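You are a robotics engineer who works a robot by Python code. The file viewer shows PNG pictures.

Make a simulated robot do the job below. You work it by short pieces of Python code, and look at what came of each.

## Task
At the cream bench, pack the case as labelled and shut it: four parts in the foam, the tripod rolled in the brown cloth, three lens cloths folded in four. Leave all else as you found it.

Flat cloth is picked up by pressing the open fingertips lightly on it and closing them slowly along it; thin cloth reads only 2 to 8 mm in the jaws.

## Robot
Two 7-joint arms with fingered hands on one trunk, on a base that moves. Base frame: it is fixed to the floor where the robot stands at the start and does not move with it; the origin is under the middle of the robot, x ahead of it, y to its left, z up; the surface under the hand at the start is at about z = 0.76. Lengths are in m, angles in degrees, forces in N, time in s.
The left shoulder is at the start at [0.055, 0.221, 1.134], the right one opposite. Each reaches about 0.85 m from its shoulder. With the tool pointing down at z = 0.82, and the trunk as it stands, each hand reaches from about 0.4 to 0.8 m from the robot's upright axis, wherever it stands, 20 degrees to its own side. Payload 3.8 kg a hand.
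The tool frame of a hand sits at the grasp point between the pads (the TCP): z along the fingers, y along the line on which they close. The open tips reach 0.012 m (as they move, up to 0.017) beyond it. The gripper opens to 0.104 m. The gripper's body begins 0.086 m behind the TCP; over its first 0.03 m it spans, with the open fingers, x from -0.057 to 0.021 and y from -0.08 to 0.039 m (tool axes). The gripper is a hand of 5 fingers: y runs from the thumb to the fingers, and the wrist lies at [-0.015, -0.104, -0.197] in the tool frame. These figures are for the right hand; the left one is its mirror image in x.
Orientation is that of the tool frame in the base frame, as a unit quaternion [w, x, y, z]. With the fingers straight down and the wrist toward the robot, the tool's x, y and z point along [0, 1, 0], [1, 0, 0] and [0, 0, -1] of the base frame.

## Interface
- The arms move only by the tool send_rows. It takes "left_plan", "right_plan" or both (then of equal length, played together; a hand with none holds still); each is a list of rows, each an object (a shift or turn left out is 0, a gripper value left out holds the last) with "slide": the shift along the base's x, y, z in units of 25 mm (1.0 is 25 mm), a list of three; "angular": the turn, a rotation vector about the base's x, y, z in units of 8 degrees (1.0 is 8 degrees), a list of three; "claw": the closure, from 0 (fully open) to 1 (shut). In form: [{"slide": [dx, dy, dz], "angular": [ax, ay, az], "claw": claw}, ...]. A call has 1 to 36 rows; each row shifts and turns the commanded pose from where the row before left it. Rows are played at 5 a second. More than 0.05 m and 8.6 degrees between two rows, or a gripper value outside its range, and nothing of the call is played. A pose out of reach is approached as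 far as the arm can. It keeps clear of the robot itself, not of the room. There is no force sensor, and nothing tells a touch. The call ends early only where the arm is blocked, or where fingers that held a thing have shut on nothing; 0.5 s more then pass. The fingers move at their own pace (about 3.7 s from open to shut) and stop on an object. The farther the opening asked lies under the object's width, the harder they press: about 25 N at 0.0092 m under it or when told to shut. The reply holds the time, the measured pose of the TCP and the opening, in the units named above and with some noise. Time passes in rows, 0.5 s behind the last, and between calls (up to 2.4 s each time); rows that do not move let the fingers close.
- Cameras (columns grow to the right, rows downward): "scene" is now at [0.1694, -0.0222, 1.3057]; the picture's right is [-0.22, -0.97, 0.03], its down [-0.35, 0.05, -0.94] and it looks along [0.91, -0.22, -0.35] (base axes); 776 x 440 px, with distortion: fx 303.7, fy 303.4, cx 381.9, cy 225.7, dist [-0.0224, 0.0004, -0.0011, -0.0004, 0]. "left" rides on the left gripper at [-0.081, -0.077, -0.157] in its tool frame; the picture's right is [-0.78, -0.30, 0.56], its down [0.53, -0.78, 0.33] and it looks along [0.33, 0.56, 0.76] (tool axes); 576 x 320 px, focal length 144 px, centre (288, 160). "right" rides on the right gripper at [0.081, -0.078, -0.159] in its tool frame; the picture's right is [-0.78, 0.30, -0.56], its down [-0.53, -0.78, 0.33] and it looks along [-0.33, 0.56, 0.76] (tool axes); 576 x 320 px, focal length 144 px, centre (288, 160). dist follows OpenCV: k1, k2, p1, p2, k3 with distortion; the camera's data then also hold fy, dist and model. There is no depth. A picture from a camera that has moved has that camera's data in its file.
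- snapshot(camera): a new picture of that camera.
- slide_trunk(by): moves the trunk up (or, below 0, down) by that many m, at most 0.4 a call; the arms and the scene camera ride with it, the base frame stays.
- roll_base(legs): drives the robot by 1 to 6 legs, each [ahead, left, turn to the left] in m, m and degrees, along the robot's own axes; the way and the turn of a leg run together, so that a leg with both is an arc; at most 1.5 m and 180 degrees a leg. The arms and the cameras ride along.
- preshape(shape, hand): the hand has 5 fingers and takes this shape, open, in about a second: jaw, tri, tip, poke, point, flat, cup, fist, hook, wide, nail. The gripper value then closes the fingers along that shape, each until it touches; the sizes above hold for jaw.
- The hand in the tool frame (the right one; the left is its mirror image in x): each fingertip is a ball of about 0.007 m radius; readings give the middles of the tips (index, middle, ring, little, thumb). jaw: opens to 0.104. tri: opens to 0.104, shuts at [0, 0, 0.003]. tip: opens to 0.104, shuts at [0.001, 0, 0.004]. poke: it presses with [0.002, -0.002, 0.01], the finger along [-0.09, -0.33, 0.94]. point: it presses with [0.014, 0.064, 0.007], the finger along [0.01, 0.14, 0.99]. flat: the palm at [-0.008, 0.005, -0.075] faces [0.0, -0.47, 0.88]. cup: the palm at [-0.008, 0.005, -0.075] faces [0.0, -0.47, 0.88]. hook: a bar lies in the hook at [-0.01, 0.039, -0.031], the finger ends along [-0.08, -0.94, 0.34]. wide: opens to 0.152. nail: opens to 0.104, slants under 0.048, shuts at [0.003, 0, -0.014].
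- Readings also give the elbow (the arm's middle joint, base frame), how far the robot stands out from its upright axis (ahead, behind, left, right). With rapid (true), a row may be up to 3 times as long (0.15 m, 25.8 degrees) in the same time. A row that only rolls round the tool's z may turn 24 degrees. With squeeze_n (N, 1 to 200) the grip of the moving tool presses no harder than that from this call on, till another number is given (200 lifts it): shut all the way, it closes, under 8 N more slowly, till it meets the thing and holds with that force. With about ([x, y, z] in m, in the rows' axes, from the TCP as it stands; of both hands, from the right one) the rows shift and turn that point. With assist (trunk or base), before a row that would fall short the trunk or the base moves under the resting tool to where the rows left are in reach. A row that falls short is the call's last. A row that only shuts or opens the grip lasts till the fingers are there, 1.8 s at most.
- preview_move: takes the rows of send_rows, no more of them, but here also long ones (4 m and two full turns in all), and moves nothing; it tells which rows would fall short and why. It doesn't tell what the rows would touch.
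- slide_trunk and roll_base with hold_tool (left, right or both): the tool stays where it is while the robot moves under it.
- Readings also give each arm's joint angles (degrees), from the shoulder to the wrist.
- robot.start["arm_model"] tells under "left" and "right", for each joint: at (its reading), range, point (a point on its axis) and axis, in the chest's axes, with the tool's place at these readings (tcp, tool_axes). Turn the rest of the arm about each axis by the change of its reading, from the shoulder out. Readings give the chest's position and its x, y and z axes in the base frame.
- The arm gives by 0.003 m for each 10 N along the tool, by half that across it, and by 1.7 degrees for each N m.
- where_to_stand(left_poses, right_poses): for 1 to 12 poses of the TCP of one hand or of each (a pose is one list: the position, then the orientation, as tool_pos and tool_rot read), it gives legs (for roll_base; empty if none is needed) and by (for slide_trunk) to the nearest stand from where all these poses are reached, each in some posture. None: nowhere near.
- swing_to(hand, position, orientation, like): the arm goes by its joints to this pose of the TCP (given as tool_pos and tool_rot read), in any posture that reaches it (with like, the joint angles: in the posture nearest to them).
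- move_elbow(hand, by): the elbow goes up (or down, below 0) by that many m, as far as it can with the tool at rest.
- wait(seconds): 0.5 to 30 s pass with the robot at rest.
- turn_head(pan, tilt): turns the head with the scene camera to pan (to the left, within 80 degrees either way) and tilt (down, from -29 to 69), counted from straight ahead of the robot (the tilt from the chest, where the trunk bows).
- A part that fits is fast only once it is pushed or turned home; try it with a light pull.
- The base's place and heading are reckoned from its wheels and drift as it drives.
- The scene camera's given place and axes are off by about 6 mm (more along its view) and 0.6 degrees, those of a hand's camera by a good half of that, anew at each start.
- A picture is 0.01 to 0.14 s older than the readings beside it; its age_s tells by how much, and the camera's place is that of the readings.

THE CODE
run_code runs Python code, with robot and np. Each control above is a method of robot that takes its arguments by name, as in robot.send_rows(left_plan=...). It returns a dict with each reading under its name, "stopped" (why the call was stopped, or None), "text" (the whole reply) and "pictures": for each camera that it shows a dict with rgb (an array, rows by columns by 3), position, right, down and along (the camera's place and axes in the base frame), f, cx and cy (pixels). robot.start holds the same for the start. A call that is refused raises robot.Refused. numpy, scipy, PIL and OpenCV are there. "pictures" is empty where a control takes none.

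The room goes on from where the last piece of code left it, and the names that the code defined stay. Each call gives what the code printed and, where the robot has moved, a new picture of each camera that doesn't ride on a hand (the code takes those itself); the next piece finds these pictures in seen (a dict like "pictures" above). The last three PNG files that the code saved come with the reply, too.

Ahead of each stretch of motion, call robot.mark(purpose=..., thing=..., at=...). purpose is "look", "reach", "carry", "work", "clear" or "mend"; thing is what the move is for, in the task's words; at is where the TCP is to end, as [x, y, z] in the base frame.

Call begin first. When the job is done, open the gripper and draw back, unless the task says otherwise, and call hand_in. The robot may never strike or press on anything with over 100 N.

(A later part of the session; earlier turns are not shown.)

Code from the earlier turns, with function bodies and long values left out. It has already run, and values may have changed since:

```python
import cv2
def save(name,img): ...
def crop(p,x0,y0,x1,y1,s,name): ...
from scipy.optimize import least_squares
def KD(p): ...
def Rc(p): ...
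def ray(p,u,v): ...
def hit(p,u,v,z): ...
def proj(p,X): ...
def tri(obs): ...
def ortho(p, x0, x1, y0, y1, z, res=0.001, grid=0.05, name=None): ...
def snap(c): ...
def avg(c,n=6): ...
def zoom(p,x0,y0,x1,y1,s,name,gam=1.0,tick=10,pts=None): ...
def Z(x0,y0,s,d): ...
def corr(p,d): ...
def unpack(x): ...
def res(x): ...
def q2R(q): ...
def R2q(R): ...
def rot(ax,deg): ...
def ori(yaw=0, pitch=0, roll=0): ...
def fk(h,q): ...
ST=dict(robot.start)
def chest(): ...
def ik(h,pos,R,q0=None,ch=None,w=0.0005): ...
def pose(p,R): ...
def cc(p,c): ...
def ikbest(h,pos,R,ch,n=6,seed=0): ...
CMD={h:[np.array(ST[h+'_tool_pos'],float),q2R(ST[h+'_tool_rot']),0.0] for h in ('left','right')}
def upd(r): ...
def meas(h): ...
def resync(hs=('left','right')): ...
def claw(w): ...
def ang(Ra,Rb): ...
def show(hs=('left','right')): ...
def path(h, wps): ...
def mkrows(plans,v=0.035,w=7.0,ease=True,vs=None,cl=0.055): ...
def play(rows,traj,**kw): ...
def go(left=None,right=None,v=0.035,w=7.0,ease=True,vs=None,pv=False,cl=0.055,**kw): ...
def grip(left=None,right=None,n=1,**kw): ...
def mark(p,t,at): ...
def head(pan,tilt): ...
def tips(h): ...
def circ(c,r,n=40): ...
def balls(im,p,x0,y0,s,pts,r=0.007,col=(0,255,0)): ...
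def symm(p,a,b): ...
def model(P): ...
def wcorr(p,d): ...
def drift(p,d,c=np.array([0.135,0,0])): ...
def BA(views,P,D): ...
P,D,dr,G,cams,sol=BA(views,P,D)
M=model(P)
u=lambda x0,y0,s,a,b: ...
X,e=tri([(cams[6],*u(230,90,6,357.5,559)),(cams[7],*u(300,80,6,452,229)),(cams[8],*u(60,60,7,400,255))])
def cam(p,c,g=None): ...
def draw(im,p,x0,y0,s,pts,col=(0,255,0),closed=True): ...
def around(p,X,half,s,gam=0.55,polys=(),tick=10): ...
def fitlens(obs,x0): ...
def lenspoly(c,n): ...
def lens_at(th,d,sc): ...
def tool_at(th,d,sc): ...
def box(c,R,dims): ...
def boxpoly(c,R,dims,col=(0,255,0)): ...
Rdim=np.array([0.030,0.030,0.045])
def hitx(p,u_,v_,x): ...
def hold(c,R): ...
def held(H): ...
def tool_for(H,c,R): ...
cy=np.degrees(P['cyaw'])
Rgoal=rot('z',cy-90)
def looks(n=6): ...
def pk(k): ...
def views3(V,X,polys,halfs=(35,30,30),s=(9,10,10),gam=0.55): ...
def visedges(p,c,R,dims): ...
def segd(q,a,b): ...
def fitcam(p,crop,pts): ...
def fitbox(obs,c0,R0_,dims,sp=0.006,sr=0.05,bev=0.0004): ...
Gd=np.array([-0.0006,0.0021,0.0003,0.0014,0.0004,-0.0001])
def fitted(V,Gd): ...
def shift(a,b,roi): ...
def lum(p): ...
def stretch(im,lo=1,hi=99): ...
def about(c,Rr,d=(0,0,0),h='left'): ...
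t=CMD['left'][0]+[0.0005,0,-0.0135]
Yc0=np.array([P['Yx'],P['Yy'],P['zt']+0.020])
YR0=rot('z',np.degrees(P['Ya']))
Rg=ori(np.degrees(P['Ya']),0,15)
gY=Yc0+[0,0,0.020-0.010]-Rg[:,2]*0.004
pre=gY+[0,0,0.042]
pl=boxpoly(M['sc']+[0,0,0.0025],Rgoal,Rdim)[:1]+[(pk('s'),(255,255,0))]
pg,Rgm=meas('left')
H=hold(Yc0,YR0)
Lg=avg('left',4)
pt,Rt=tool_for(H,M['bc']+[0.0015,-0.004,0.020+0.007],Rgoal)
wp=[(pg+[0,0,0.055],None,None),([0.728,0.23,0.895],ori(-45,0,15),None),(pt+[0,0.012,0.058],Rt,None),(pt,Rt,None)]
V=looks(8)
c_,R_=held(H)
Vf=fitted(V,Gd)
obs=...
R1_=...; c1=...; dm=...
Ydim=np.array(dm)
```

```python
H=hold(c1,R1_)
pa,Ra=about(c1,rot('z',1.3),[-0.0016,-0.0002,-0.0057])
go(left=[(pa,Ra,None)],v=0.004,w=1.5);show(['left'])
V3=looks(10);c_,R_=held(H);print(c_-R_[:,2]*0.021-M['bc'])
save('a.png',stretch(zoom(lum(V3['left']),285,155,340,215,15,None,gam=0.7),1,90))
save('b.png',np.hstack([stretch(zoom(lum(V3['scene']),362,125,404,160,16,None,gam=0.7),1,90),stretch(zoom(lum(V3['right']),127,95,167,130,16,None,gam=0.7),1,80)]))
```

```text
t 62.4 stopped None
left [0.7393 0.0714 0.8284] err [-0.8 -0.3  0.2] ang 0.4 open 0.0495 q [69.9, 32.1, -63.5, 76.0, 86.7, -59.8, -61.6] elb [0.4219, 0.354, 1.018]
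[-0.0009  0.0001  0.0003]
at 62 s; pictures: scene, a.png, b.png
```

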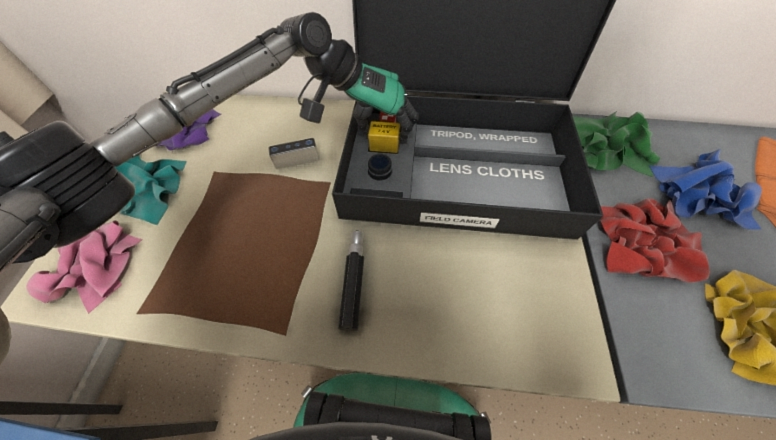

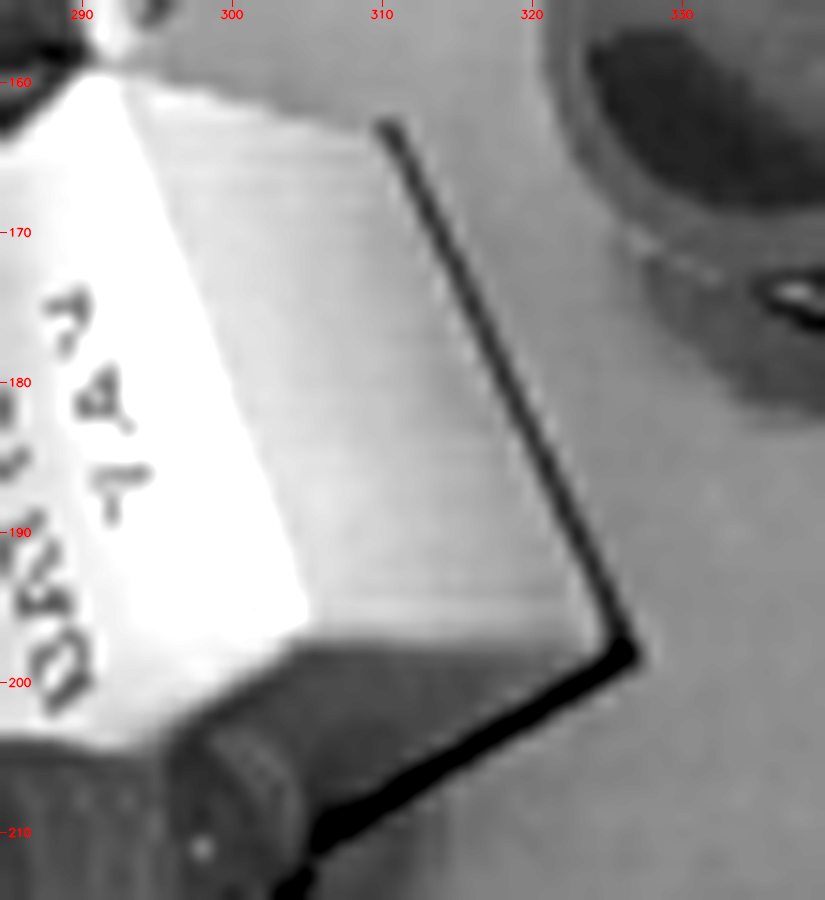

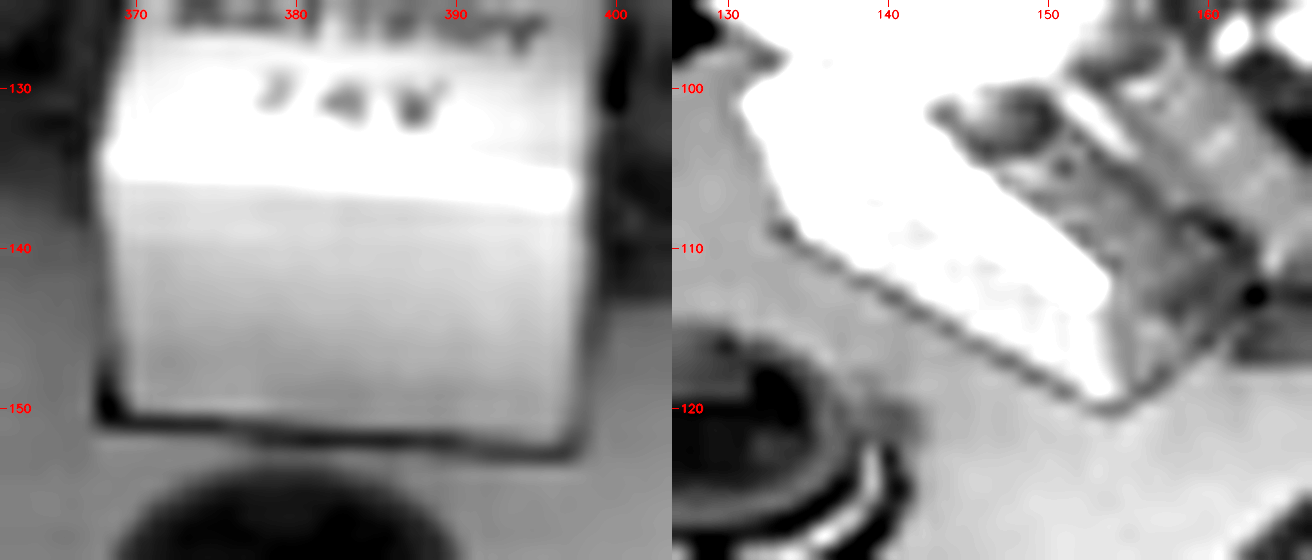

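```python
t=CMD['left'][0]+[-0.0002,0.0004,-0.006]
go(left=[(t,None,None)],v=0.004);show(['left'])
La=avg('left',3);sh,mx=shift(V3['left'],La,(280,172,296,200));print(sh,mx)
ez_=(meas('left')[0]-CMD['left'][0])[2]
if np.abs(sh).max()<1.0 and ez_<0.002:
    t=t+[0.0003,0,-0.014];go(left=[(t,None,None)],v=0.006);show(['left'])
V4=looks(6)
save('a.png',np.hstack([zoom(V4['left'],265,150,335,220,9,None,gam=0.55),zoom(V4['scene'],340,105,410,175,9,None,gam=0.5)]))
```

```text
t 63.3 stopped None
left [0.7394 0.0721 0.8228] err [-0.5 -0.   0.6] ang 0.4 open 0.0499 q [69.3, 31.9, -63.5, 75.6, 86.7, -59.4, -62.2] elb [0.421, 0.3538, 1.0149]
[0. 0.] 0.974094808101654
t 64.7 stopped None
left [0.7399 0.0719 0.8088] err [-0.3 -0.2  0.6] ang 0.5 open 0.0499 q [68.2, 31.3, -63.6, 74.3, 86.4, -58.3, -63.4] elb [0.4201, 0.351, 1.01]
at 65 s; pictures: scene, a.png
```

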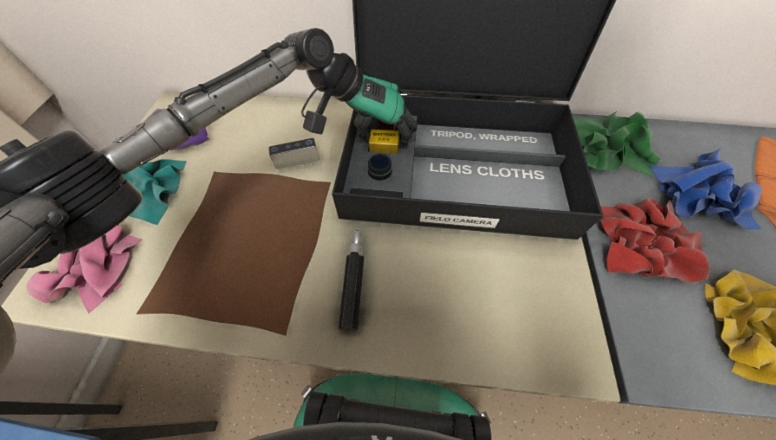

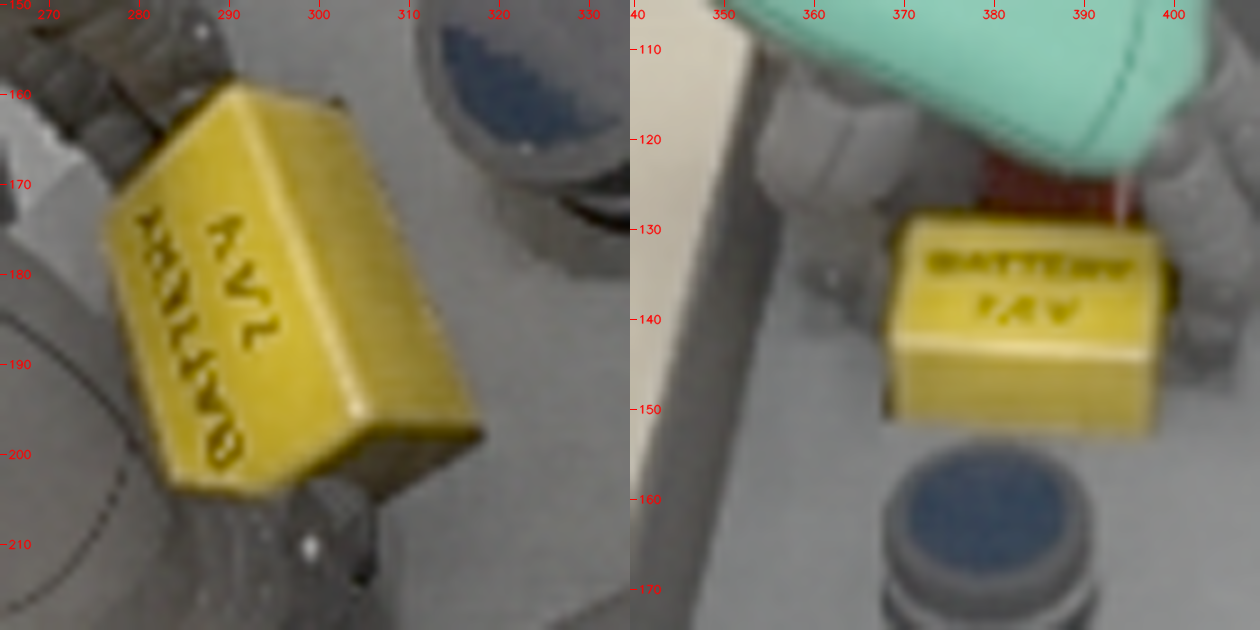

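```python
t=CMD['left'][0].copy()
mark('clear','battery',t+[0,0,0.07])
grip(left=claw(0.066))
Cdim=np.array([0.092,0.025,0.042]);Cc0=np.array([P['Cx'],P['Cy'],P['zt']+0.021]);Cyaw=np.degrees(P['Ca'])-90;CR0=rot('z',Cyaw)
Rg=ori(Cyaw,-8,0)
gC=Cc0+[0,0,0.021-0.0135]-Rg[:,2]*0.003+[0,-0.002,0]
pre=gC+[0,0,0.036]
wp=[(t+[-0.002,-0.002,0.055],None,None),([0.72,0.16,0.885],ori(-78,-4,7),claw(0.09)),(pre+[0,-0.008,0.025],Rg,0.0),(pre,Rg,None)]
go(left=wp,pv=True)
mark('reach','camera',pre)
go(left=wp);show(['left']);print(ST['left_fingertips'])
V=looks(6)
pl=boxpoly(Cc0,CR0,Cdim);tp=tips('left')[[0,1,4]]
pl2=pl+[(circ([*a[:2],0.804],0.007),(255,0,0)) for a in tp]
save('a.png',np.hstack([around(cam(V['left'],'left','l4'),Cc0+[0,0,0.02],50,6,polys=pl2),around(cam(V['scene'],'scene','h2'),Cc0+[0,0,0.03],50,6,polys=pl2+[(circ(a,0.007),(0,0,255)) for a in tp])]))
```

```text
preview 11 rows: every row is in reach
left fingertips at the last pose, as now bent (base frame): [[0.713, 0.218, 0.821], [0.73, 0.224, 0.821], [0.731, 0.265, 0.888], [0.742, 0.269, 0.895], [0.692, 0.295, 0.833]]
t 68.9 stopped None
left [0.707  0.2569 0.8304] err [-1.   0.3  1. ] ang 0.2 open 0.0975 q [69.7, 49.4, -61.0, 75.9, 92.1, -71.3, -49.9] elb [0.3761, 0.4271, 1.0449]
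[[-0.0085, 0.0583, 0.0025], [0.0078, 0.0582, 0.0045], [0.0251, -0.0065, -0.0554], [0.0375, -0.0079, -0.0621], [-0.0001, -0.0597, 0.0017]]
crop 250 135 6
crop 240 92 6
at 69 s; pictures: scene, a.png
```

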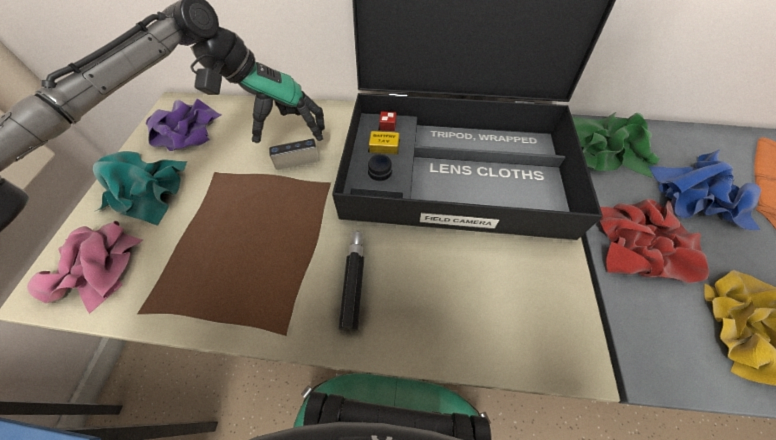

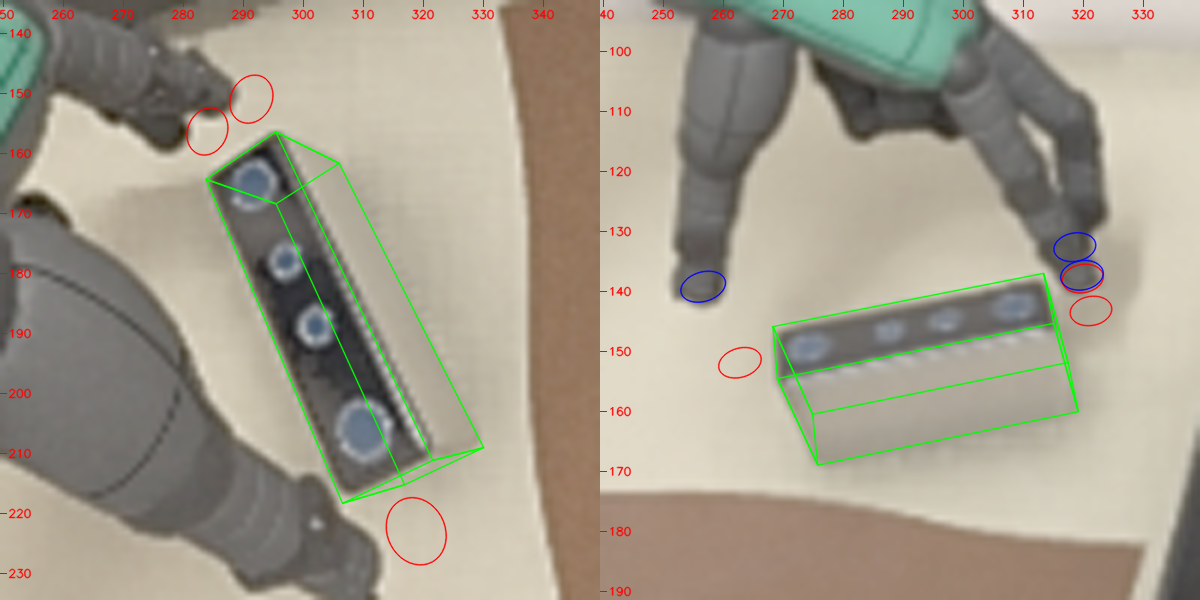

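```python
print((tp-Cc0)@CR0)
ax_=CR0[:,0]
rel=(tp-Cc0)@CR0
dx=-(rel[:2,0].mean()+rel[2,0])/2+0.002;dy=-(rel[:2,1].mean()+rel[2,1])/2-0.001
g2=CMD['left'][0]+CR0@np.array([dx,dy,0])+[0,0,-0.0365];print(dx,dy,g2)
mark('reach','camera',g2)
go(left=[(g2+[0,0,0.022],None,None),(g2,None,None)],v=0.012)
show(['left'])
grip(left=1.0,squeeze_n=16);show(['left']);print(ST['left_fingertips'])
V=looks(6)
save('a.png',np.hstack([around(cam(V['left'],'left','l4'),Cc0+[0,0,0.02],50,6,polys=pl),around(cam(V['scene'],'scene','h2'),Cc0+[0,0,0.03],50,6,polys=pl)]))
```

```text
[[ 0.059  -0.0101  0.0367]
 [ 0.0586  0.0062  0.0348]
 [-0.0577 -0.0016  0.0542]]
0.0014588641672308948 0.0007996023817431292 [0.7093 0.2556 0.7929]
t 70.6 stopped None
left [0.7091 0.2552 0.794 ] err [-0.2 -0.4  1.1] ang 0.2 open 0.0975 q [66.8, 47.5, -61.4, 72.7, 91.2, -68.2, -52.4] elb [0.377, 0.4192, 1.031]
t 71.9 stopped None
left [0.709  0.2554 0.7943] err [-0.3 -0.2  1.4] ang 0.3 open 0.0885 q [66.8, 47.5, -61.4, 72.9, 91.1, -68.2, -52.4] elb [0.377, 0.4192, 1.031]
[[-0.009, 0.054, 0.0043], [0.0075, 0.0536, 0.0042], [0.0253, -0.0071, -0.0607], [0.0363, -0.0082, -0.0669], [-0.0007, -0.0518, 0.003]]
crop 240 134 6
crop 240 92 6
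at 72 s; pictures: scene, a.png
```

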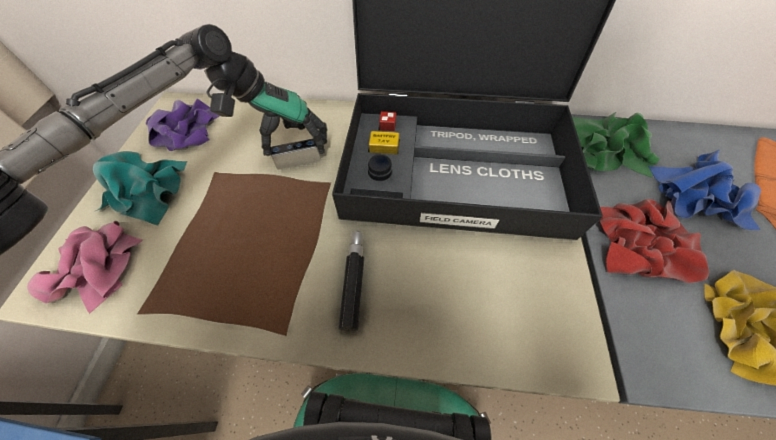

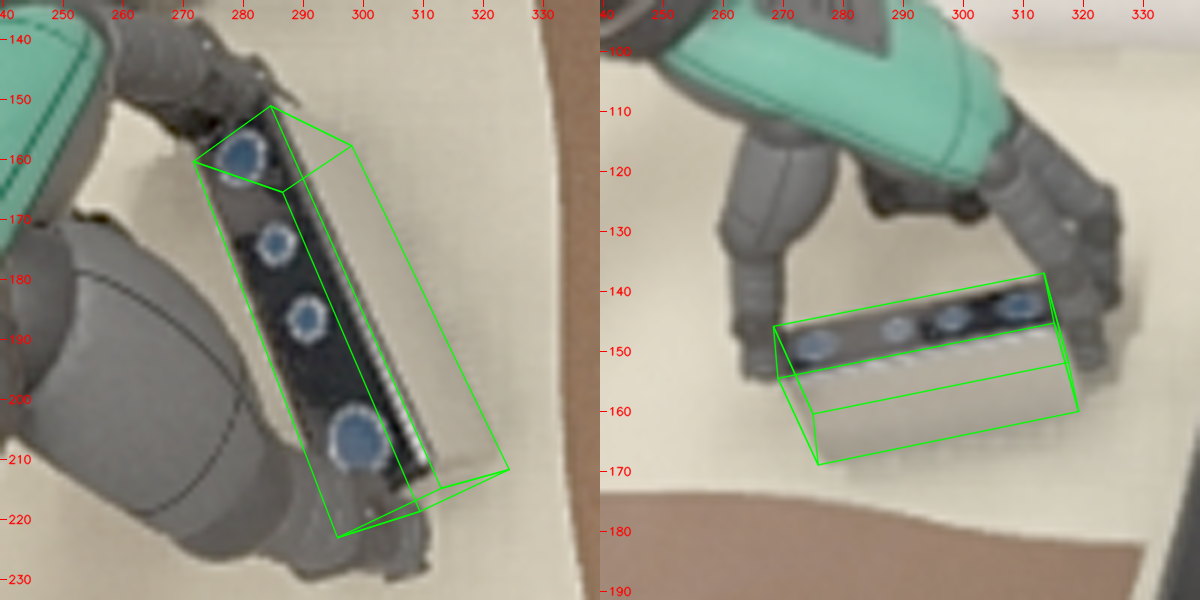

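```python
Cc1=Cc0+CR0[:,0]*0.0025
pg,Rgm=meas('left');H=hold(Cc1,CR0)
pt,Rt=tool_for(H,M['lc']+[0.001,-0.004,0.021+0.012],Rgoal)
wp=[(pg+[0,0,0.06],None,None),([0.665,0.19,0.895],ori(-78,-8,0),None),(pt+[0.006,0.0,0.05],Rt,None),(pt,Rt,None)]
go(left=wp,pv=True)
mark('carry','camera',pt-[0,0,0.025])
go(left=wp,vs=[0.03,0.035,0.03,0.018]);show(['left']);print(ST['left_fingertips'])
V=looks(8);c_,R_=held(H)
wall=np.array([M['cTFL'],M['cTFR'],M['cTBR'],M['cTBL']])
views3(fitted(V,Gd),M['lc']+[0,0,0.025],boxpoly(c_,R_,Cdim)+[(pk('l'),(255,255,0)),(wall,(255,0,0))],halfs=(54,45,45),s=(6,7,7))
```

```text
preview 11 rows: every row is in reach
left fingertips at the last pose, as now bent (base frame): [[0.6, 0.016, 0.826], [0.617, 0.016, 0.827], [0.633, 0.068, 0.9], [0.644, 0.068, 0.906], [0.608, 0.121, 0.842]]
t 74.9 stopped None
left [0.6087 0.0691 0.8383] err [-0.2  0.1  1.1] ang 0.3 open 0.0885 q [69.3, 40.2, -66.8, 98.7, 86.0, -72.7, -38.7] elb [0.401, 0.389, 1.0251]
[[-0.0086, 0.054, 0.0036], [0.0075, 0.0536, 0.0042], [0.0251, -0.0045, -0.0645], [0.037, -0.0066, -0.0694], [-0.0007, -0.0518, 0.003]]
crop 245 131 6
crop 245 131 6
crop 329 142 7
crop 329 142 7
crop 61 90 7
crop 61 90 7
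at 75 s; pictures: scene, a.png, b.png, c.png
```

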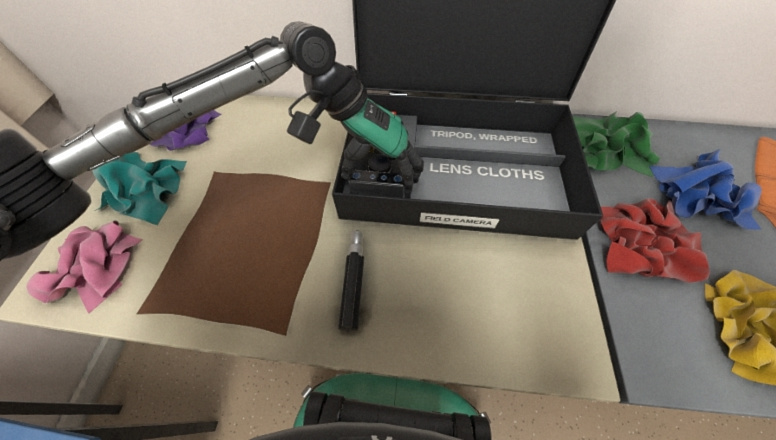

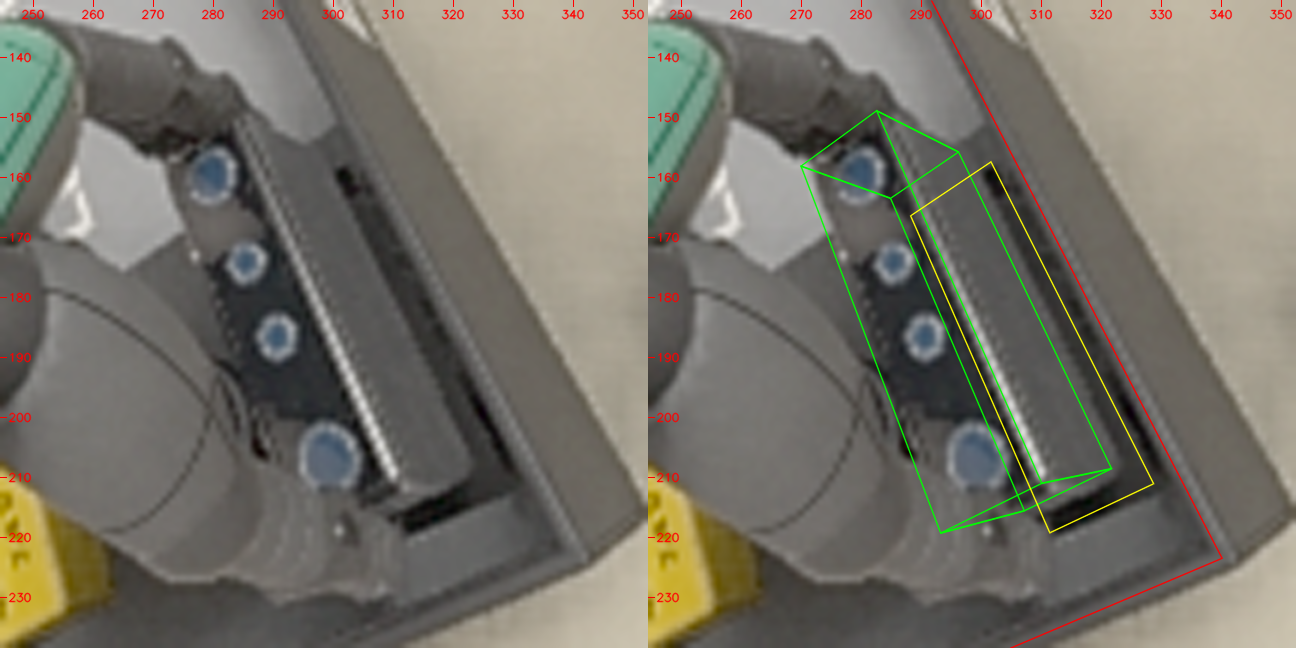

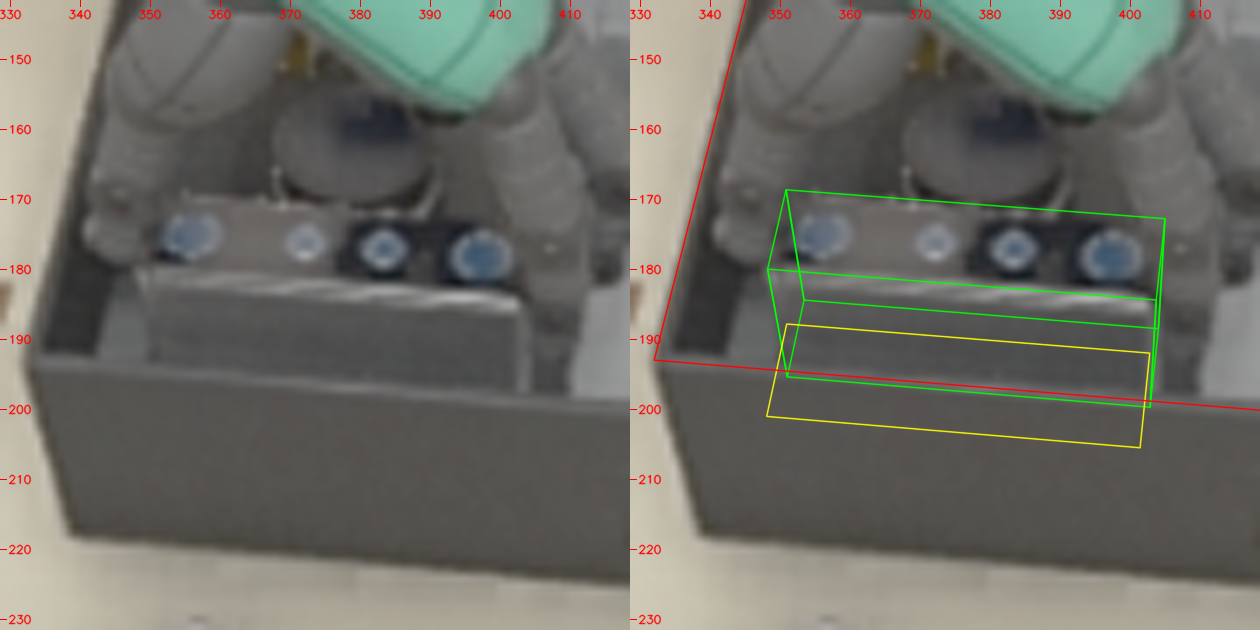

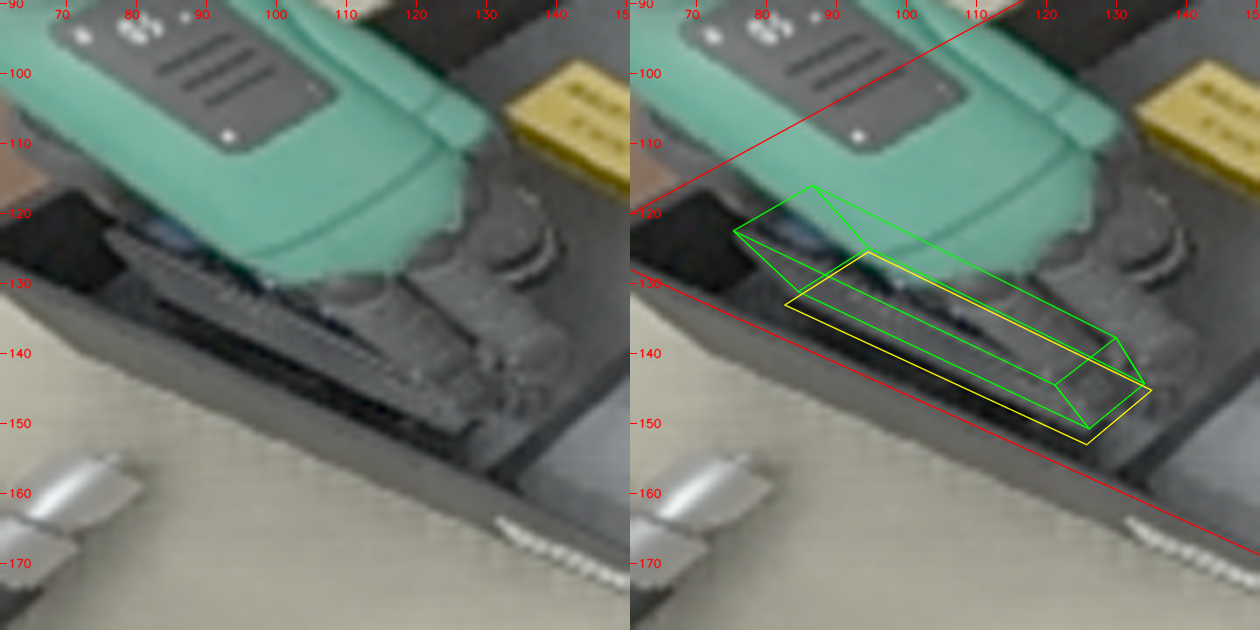

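```python
V=looks(16)
def st2(p,x0,y0,x1,y1,s,lo,hi):
    q=dict(p);g=cv2.cvtColor(p['rgb'],cv2.COLOR_RGB2GRAY).astype(float);g=np.clip((g-lo)/(hi-lo),0,1)**0.8*255;q['rgb']=np.dstack([g.astype(np.uint8)]*3);return zoom(q,x0,y0,x1,y1,s,None)
save('a.png',st2(V['left'],268,145,348,230,12,0,75))
save('b.png',st2(V['scene'],335,160,420,205,14,0,90))
save('c.png',st2(V['right'],70,115,140,162,16,0,60))
```

```text
at 75 s; pictures: a.png, b.png, c.png
```

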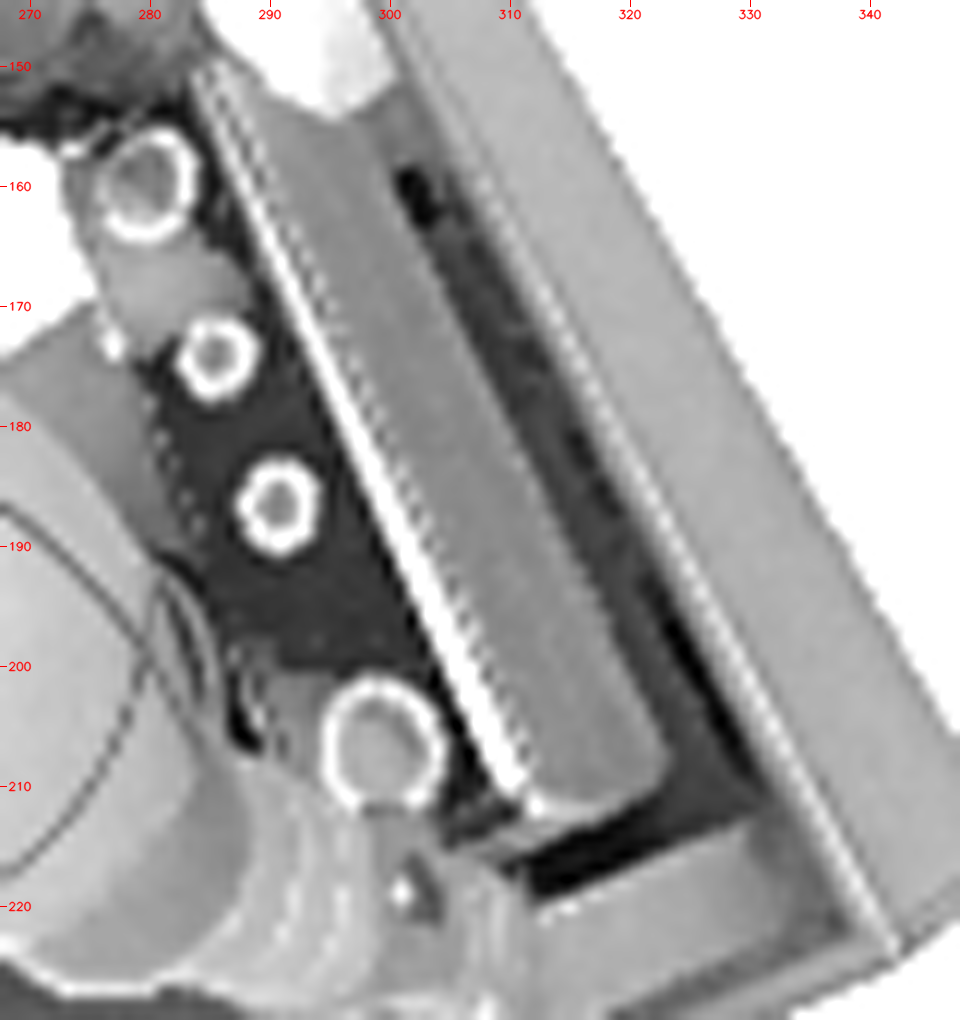

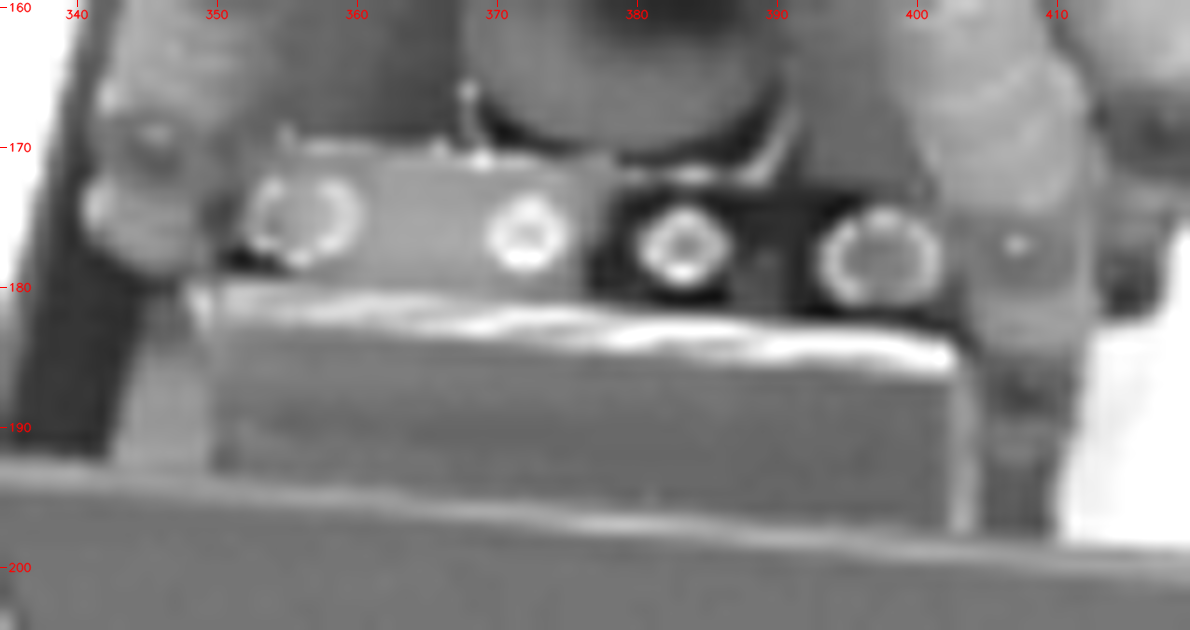

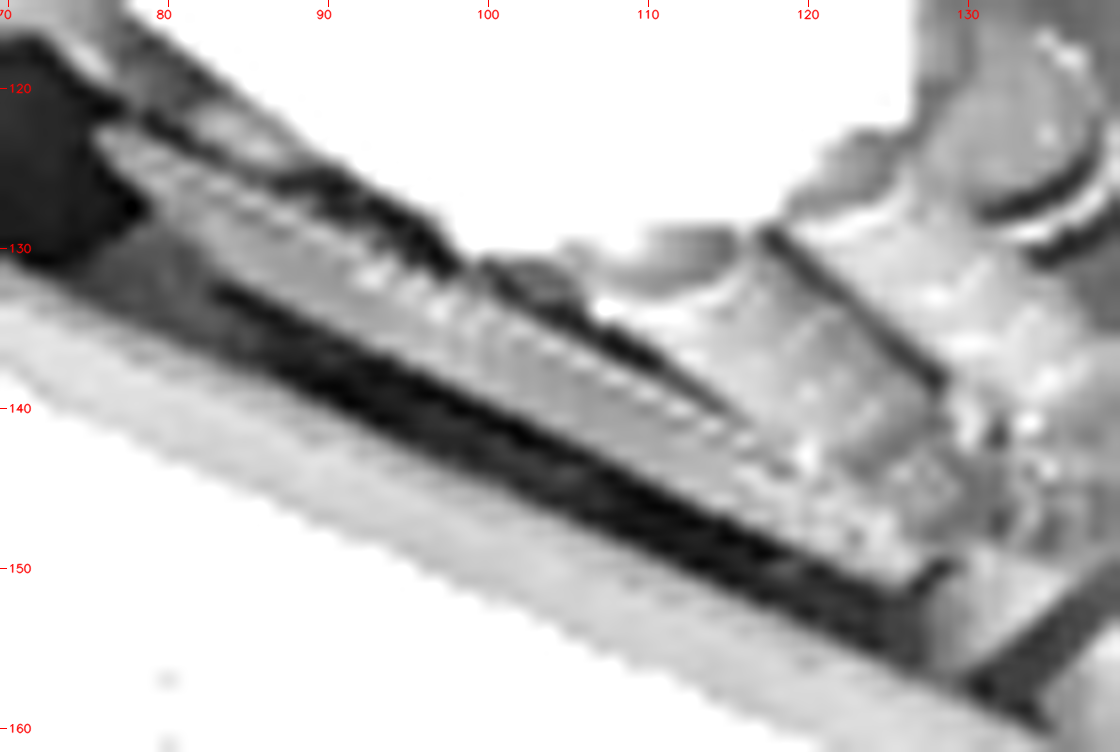

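```python
def fitcam2(p,crop,pts,lines):
    o=Z(*crop,pts);Xs=[M[k] for k in o];uv=np.array(list(o.values()))
    def f(x):
        q=wcorr(p,x);r=list(((proj(q,Xs)-uv)/0.35).ravel())
        for (a,b),ps in lines.items():
            B=proj(q,[M[a],M[a]+(M[b]-M[a])*0.3]);r+=[segd(np.array(u(*crop,*t_)),B[0],B[1])[1]/0.35 for t_ in ps]
        return np.r_[r,x/np.array([.003]*3+[.005]*3)]
    s=least_squares(f,np.zeros(6),x_scale=0.003,loss='soft_l1');print('cam',s.x,np.round(s.fun[:-6]*0.35,1));return wcorr(p,s.x),s.x
Vf=fitted(V,Gd)
Vf['left'],Gd2=fitcam2(cam(V['left'],'left','l4'),(268,145,12),dict(lFR=(415,165),lFL=(748,818),lBL=(530,905),cTFL=(905,958)),{('cBFL','cBFR'):[(540,10),(950,720)],('lBL','lFL'):[(600,878),(700,838)]})
Ls=[tri([(Vf['left'],*u(268,145,12,*a)),(Vf['scene'],*u(335,160,14,*b))]) for a,b in zip([(148,185),(215,357),(280,505),(383,742)],[(880,260),(684,246),(527,233),(300,220)])]
for l in Ls: print(l)
Cdim=np.array([0.093,0.027,0.042])
obs=[(Vf['left'],(268,145,12),[(410,220,(6,5)),(540,475,(6,5)),(665,740,(6,5)),(250,195,(1,2)),(500,750,(1,2)),(75,225,(3,0)),(190,520,(3,0)),(600,815,(6,7)),(540,848,(6,7))],None),
(Vf['scene'],(335,160,14),[(300,303,(1,2)),(880,352,(1,2)),(330,143,(3,0)),(700,170,(3,0)),(205,380,(2,6)),(213,450,(2,6)),(965,400,(1,5)),(962,510,(1,5))],None),
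(Vf['right'],(70,115,16),[(240,285,(6,5)),(560,432,(6,5)),(880,578,(6,5)),(110,165,(2,6)),(180,235,(2,6))],None)]
c1,R1_=fitbox(obs,c_,R_,Cdim,bev=0.0004)
print('pocket',M['lc'],'top mid',c1+R1_[:,2]*0.021,(Ls[0][0]+Ls[3][0])/2, R1_[:,0])
views3(Vf,M['lc']+[0,0,0.025],boxpoly(c1,R1_,Cdim)+[(pk('l'),(255,255,0)),(wall,(255,0,0))],halfs=(54,45,45),s=(6,7,7),gam=0.45)
```

```text
cam [ 0.0017  0.0006 -0.0014 -0.0002  0.0012 -0.0011] [ 0.5 -0.8  0.5 -0.8  1.   0.2 -0.4  0.3 -0.4 -0.7  0.2 -0.4]
(array([0.6091, 0.0358, 0.8477]), [array([-0., -0.]), array([-0.,  0.])])
(array([0.6094, 0.0591, 0.8471]), [array([0.2, 0. ]), array([ 0.1, -0.1])])
(array([0.6088, 0.0779, 0.8476]), [array([0., 0.]), array([ 0., -0.])])
(array([0.6076, 0.1049, 0.848 ]), [array([0.2, 0.1]), array([ 0.1, -0.1])])
centre [0.6085 0.0705 0.8254] bottom [0.6076 0.0708 0.8044] axis [ 0.0409 -0.0166  0.999 ] yaw -88.85969982797769 sd [0.0005 0.0003 0.001  0.0143 0.0171 0.0093] res [ 0.2 -0.   0.5 -1.  -1.1 -0.7 -0.9 -0.2  0.1  0.1  0.1 -0.2  0.1  0.1 -0.  -0.2  0.3 -0.1 -0.1  0.1 -0.5 -0.2]
pocket [0.6082 0.0743 0.7929] top mid [0.6094 0.0701 0.8464] [0.6083 0.0704 0.8479] [ 0.0199 -0.9996 -0.0175]
crop 246 131 6
crop 246 131 6
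crop 329 142 7
crop 329 142 7
crop 61 90 7
crop 61 90 7
at 75 s; pictures: a.png, b.png, c.png
```

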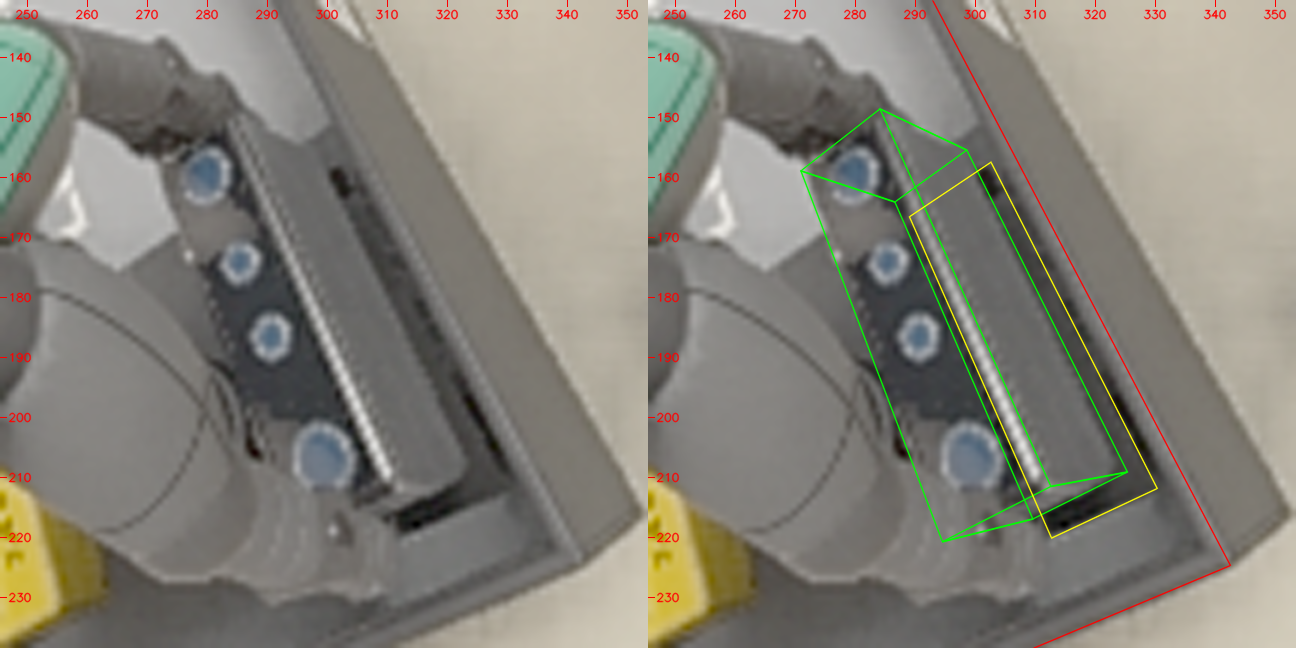

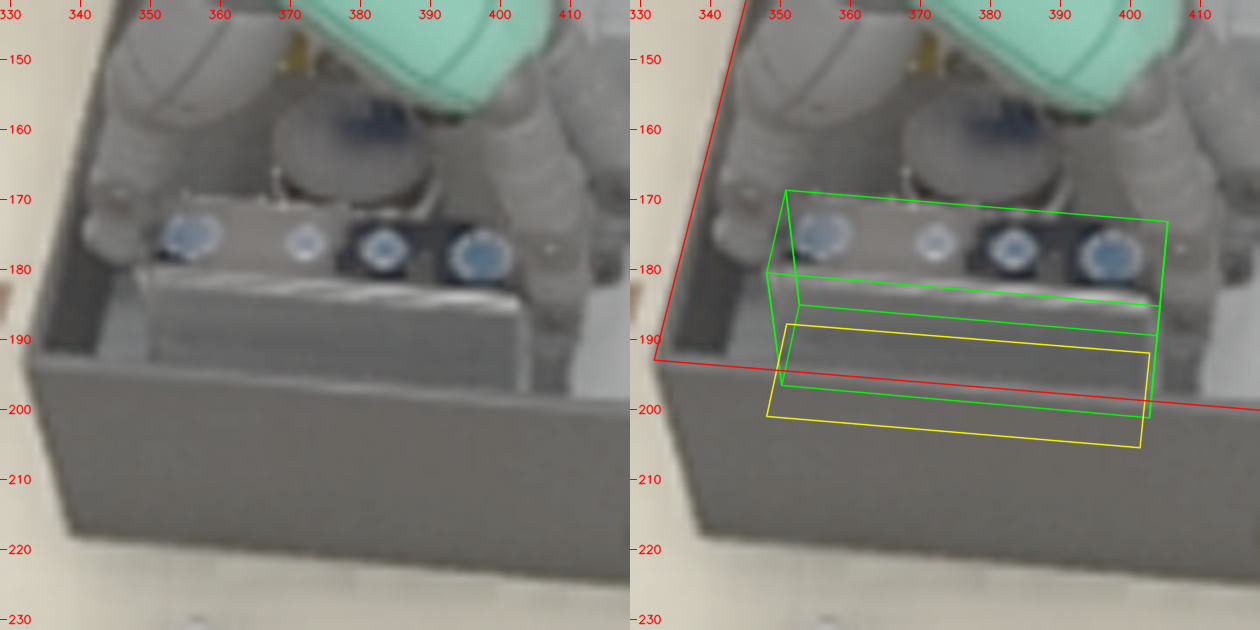

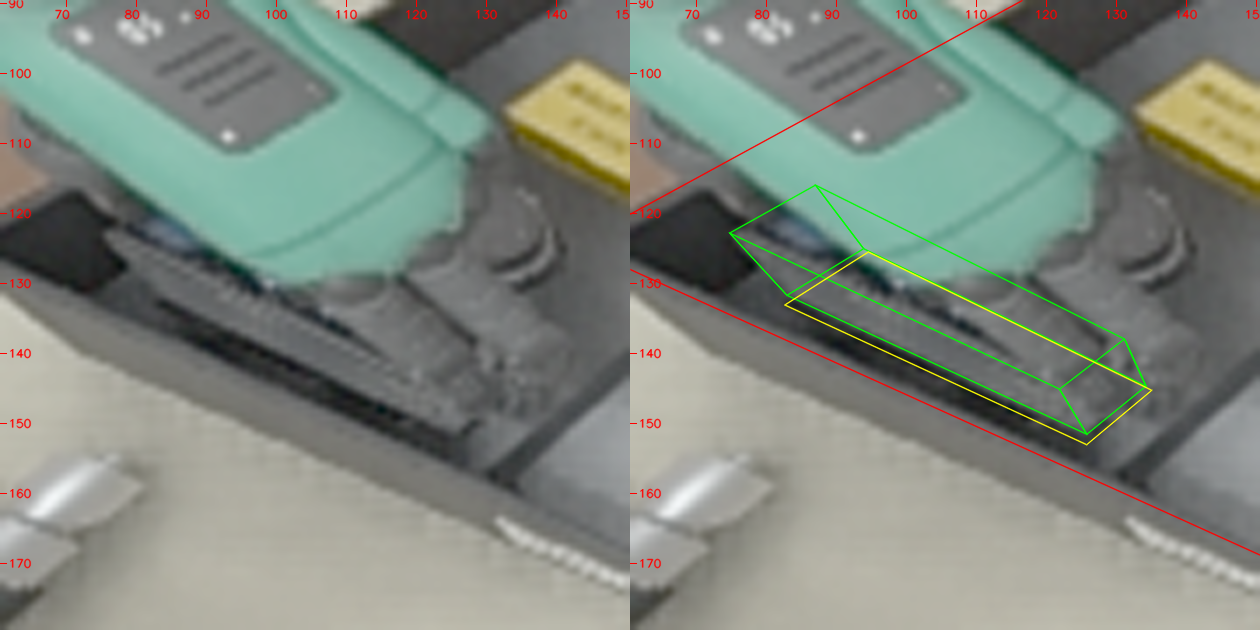

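```python
H=hold(c1,R1_)
pa,Ra=about(c1,rot('z',-0.3),[0.0001,0.0035,-0.0105])
go(left=[(pa,Ra,None)],v=0.005,w=1.5);show(['left'])
V3=looks(16)
save('a.png',st2(V3['left'],268,145,348,230,12,0,65))
save('b.png',st2(V3['right'],70,115,140,162,16,0,55))
save('c.png',st2(V3['scene'],335,160,420,205,12,0,90))
```

```text
t 76.2 stopped None
left [0.6084 0.0724 0.8281] err [-0.6 -0.1  1.4] ang 0.2 open 0.0893 q [68.2, 40.6, -67.0, 98.4, 85.5, -71.7, -39.7] elb [0.3979, 0.3911, 1.021]
at 76 s; pictures: scene, a.png, b.png, c.png
```

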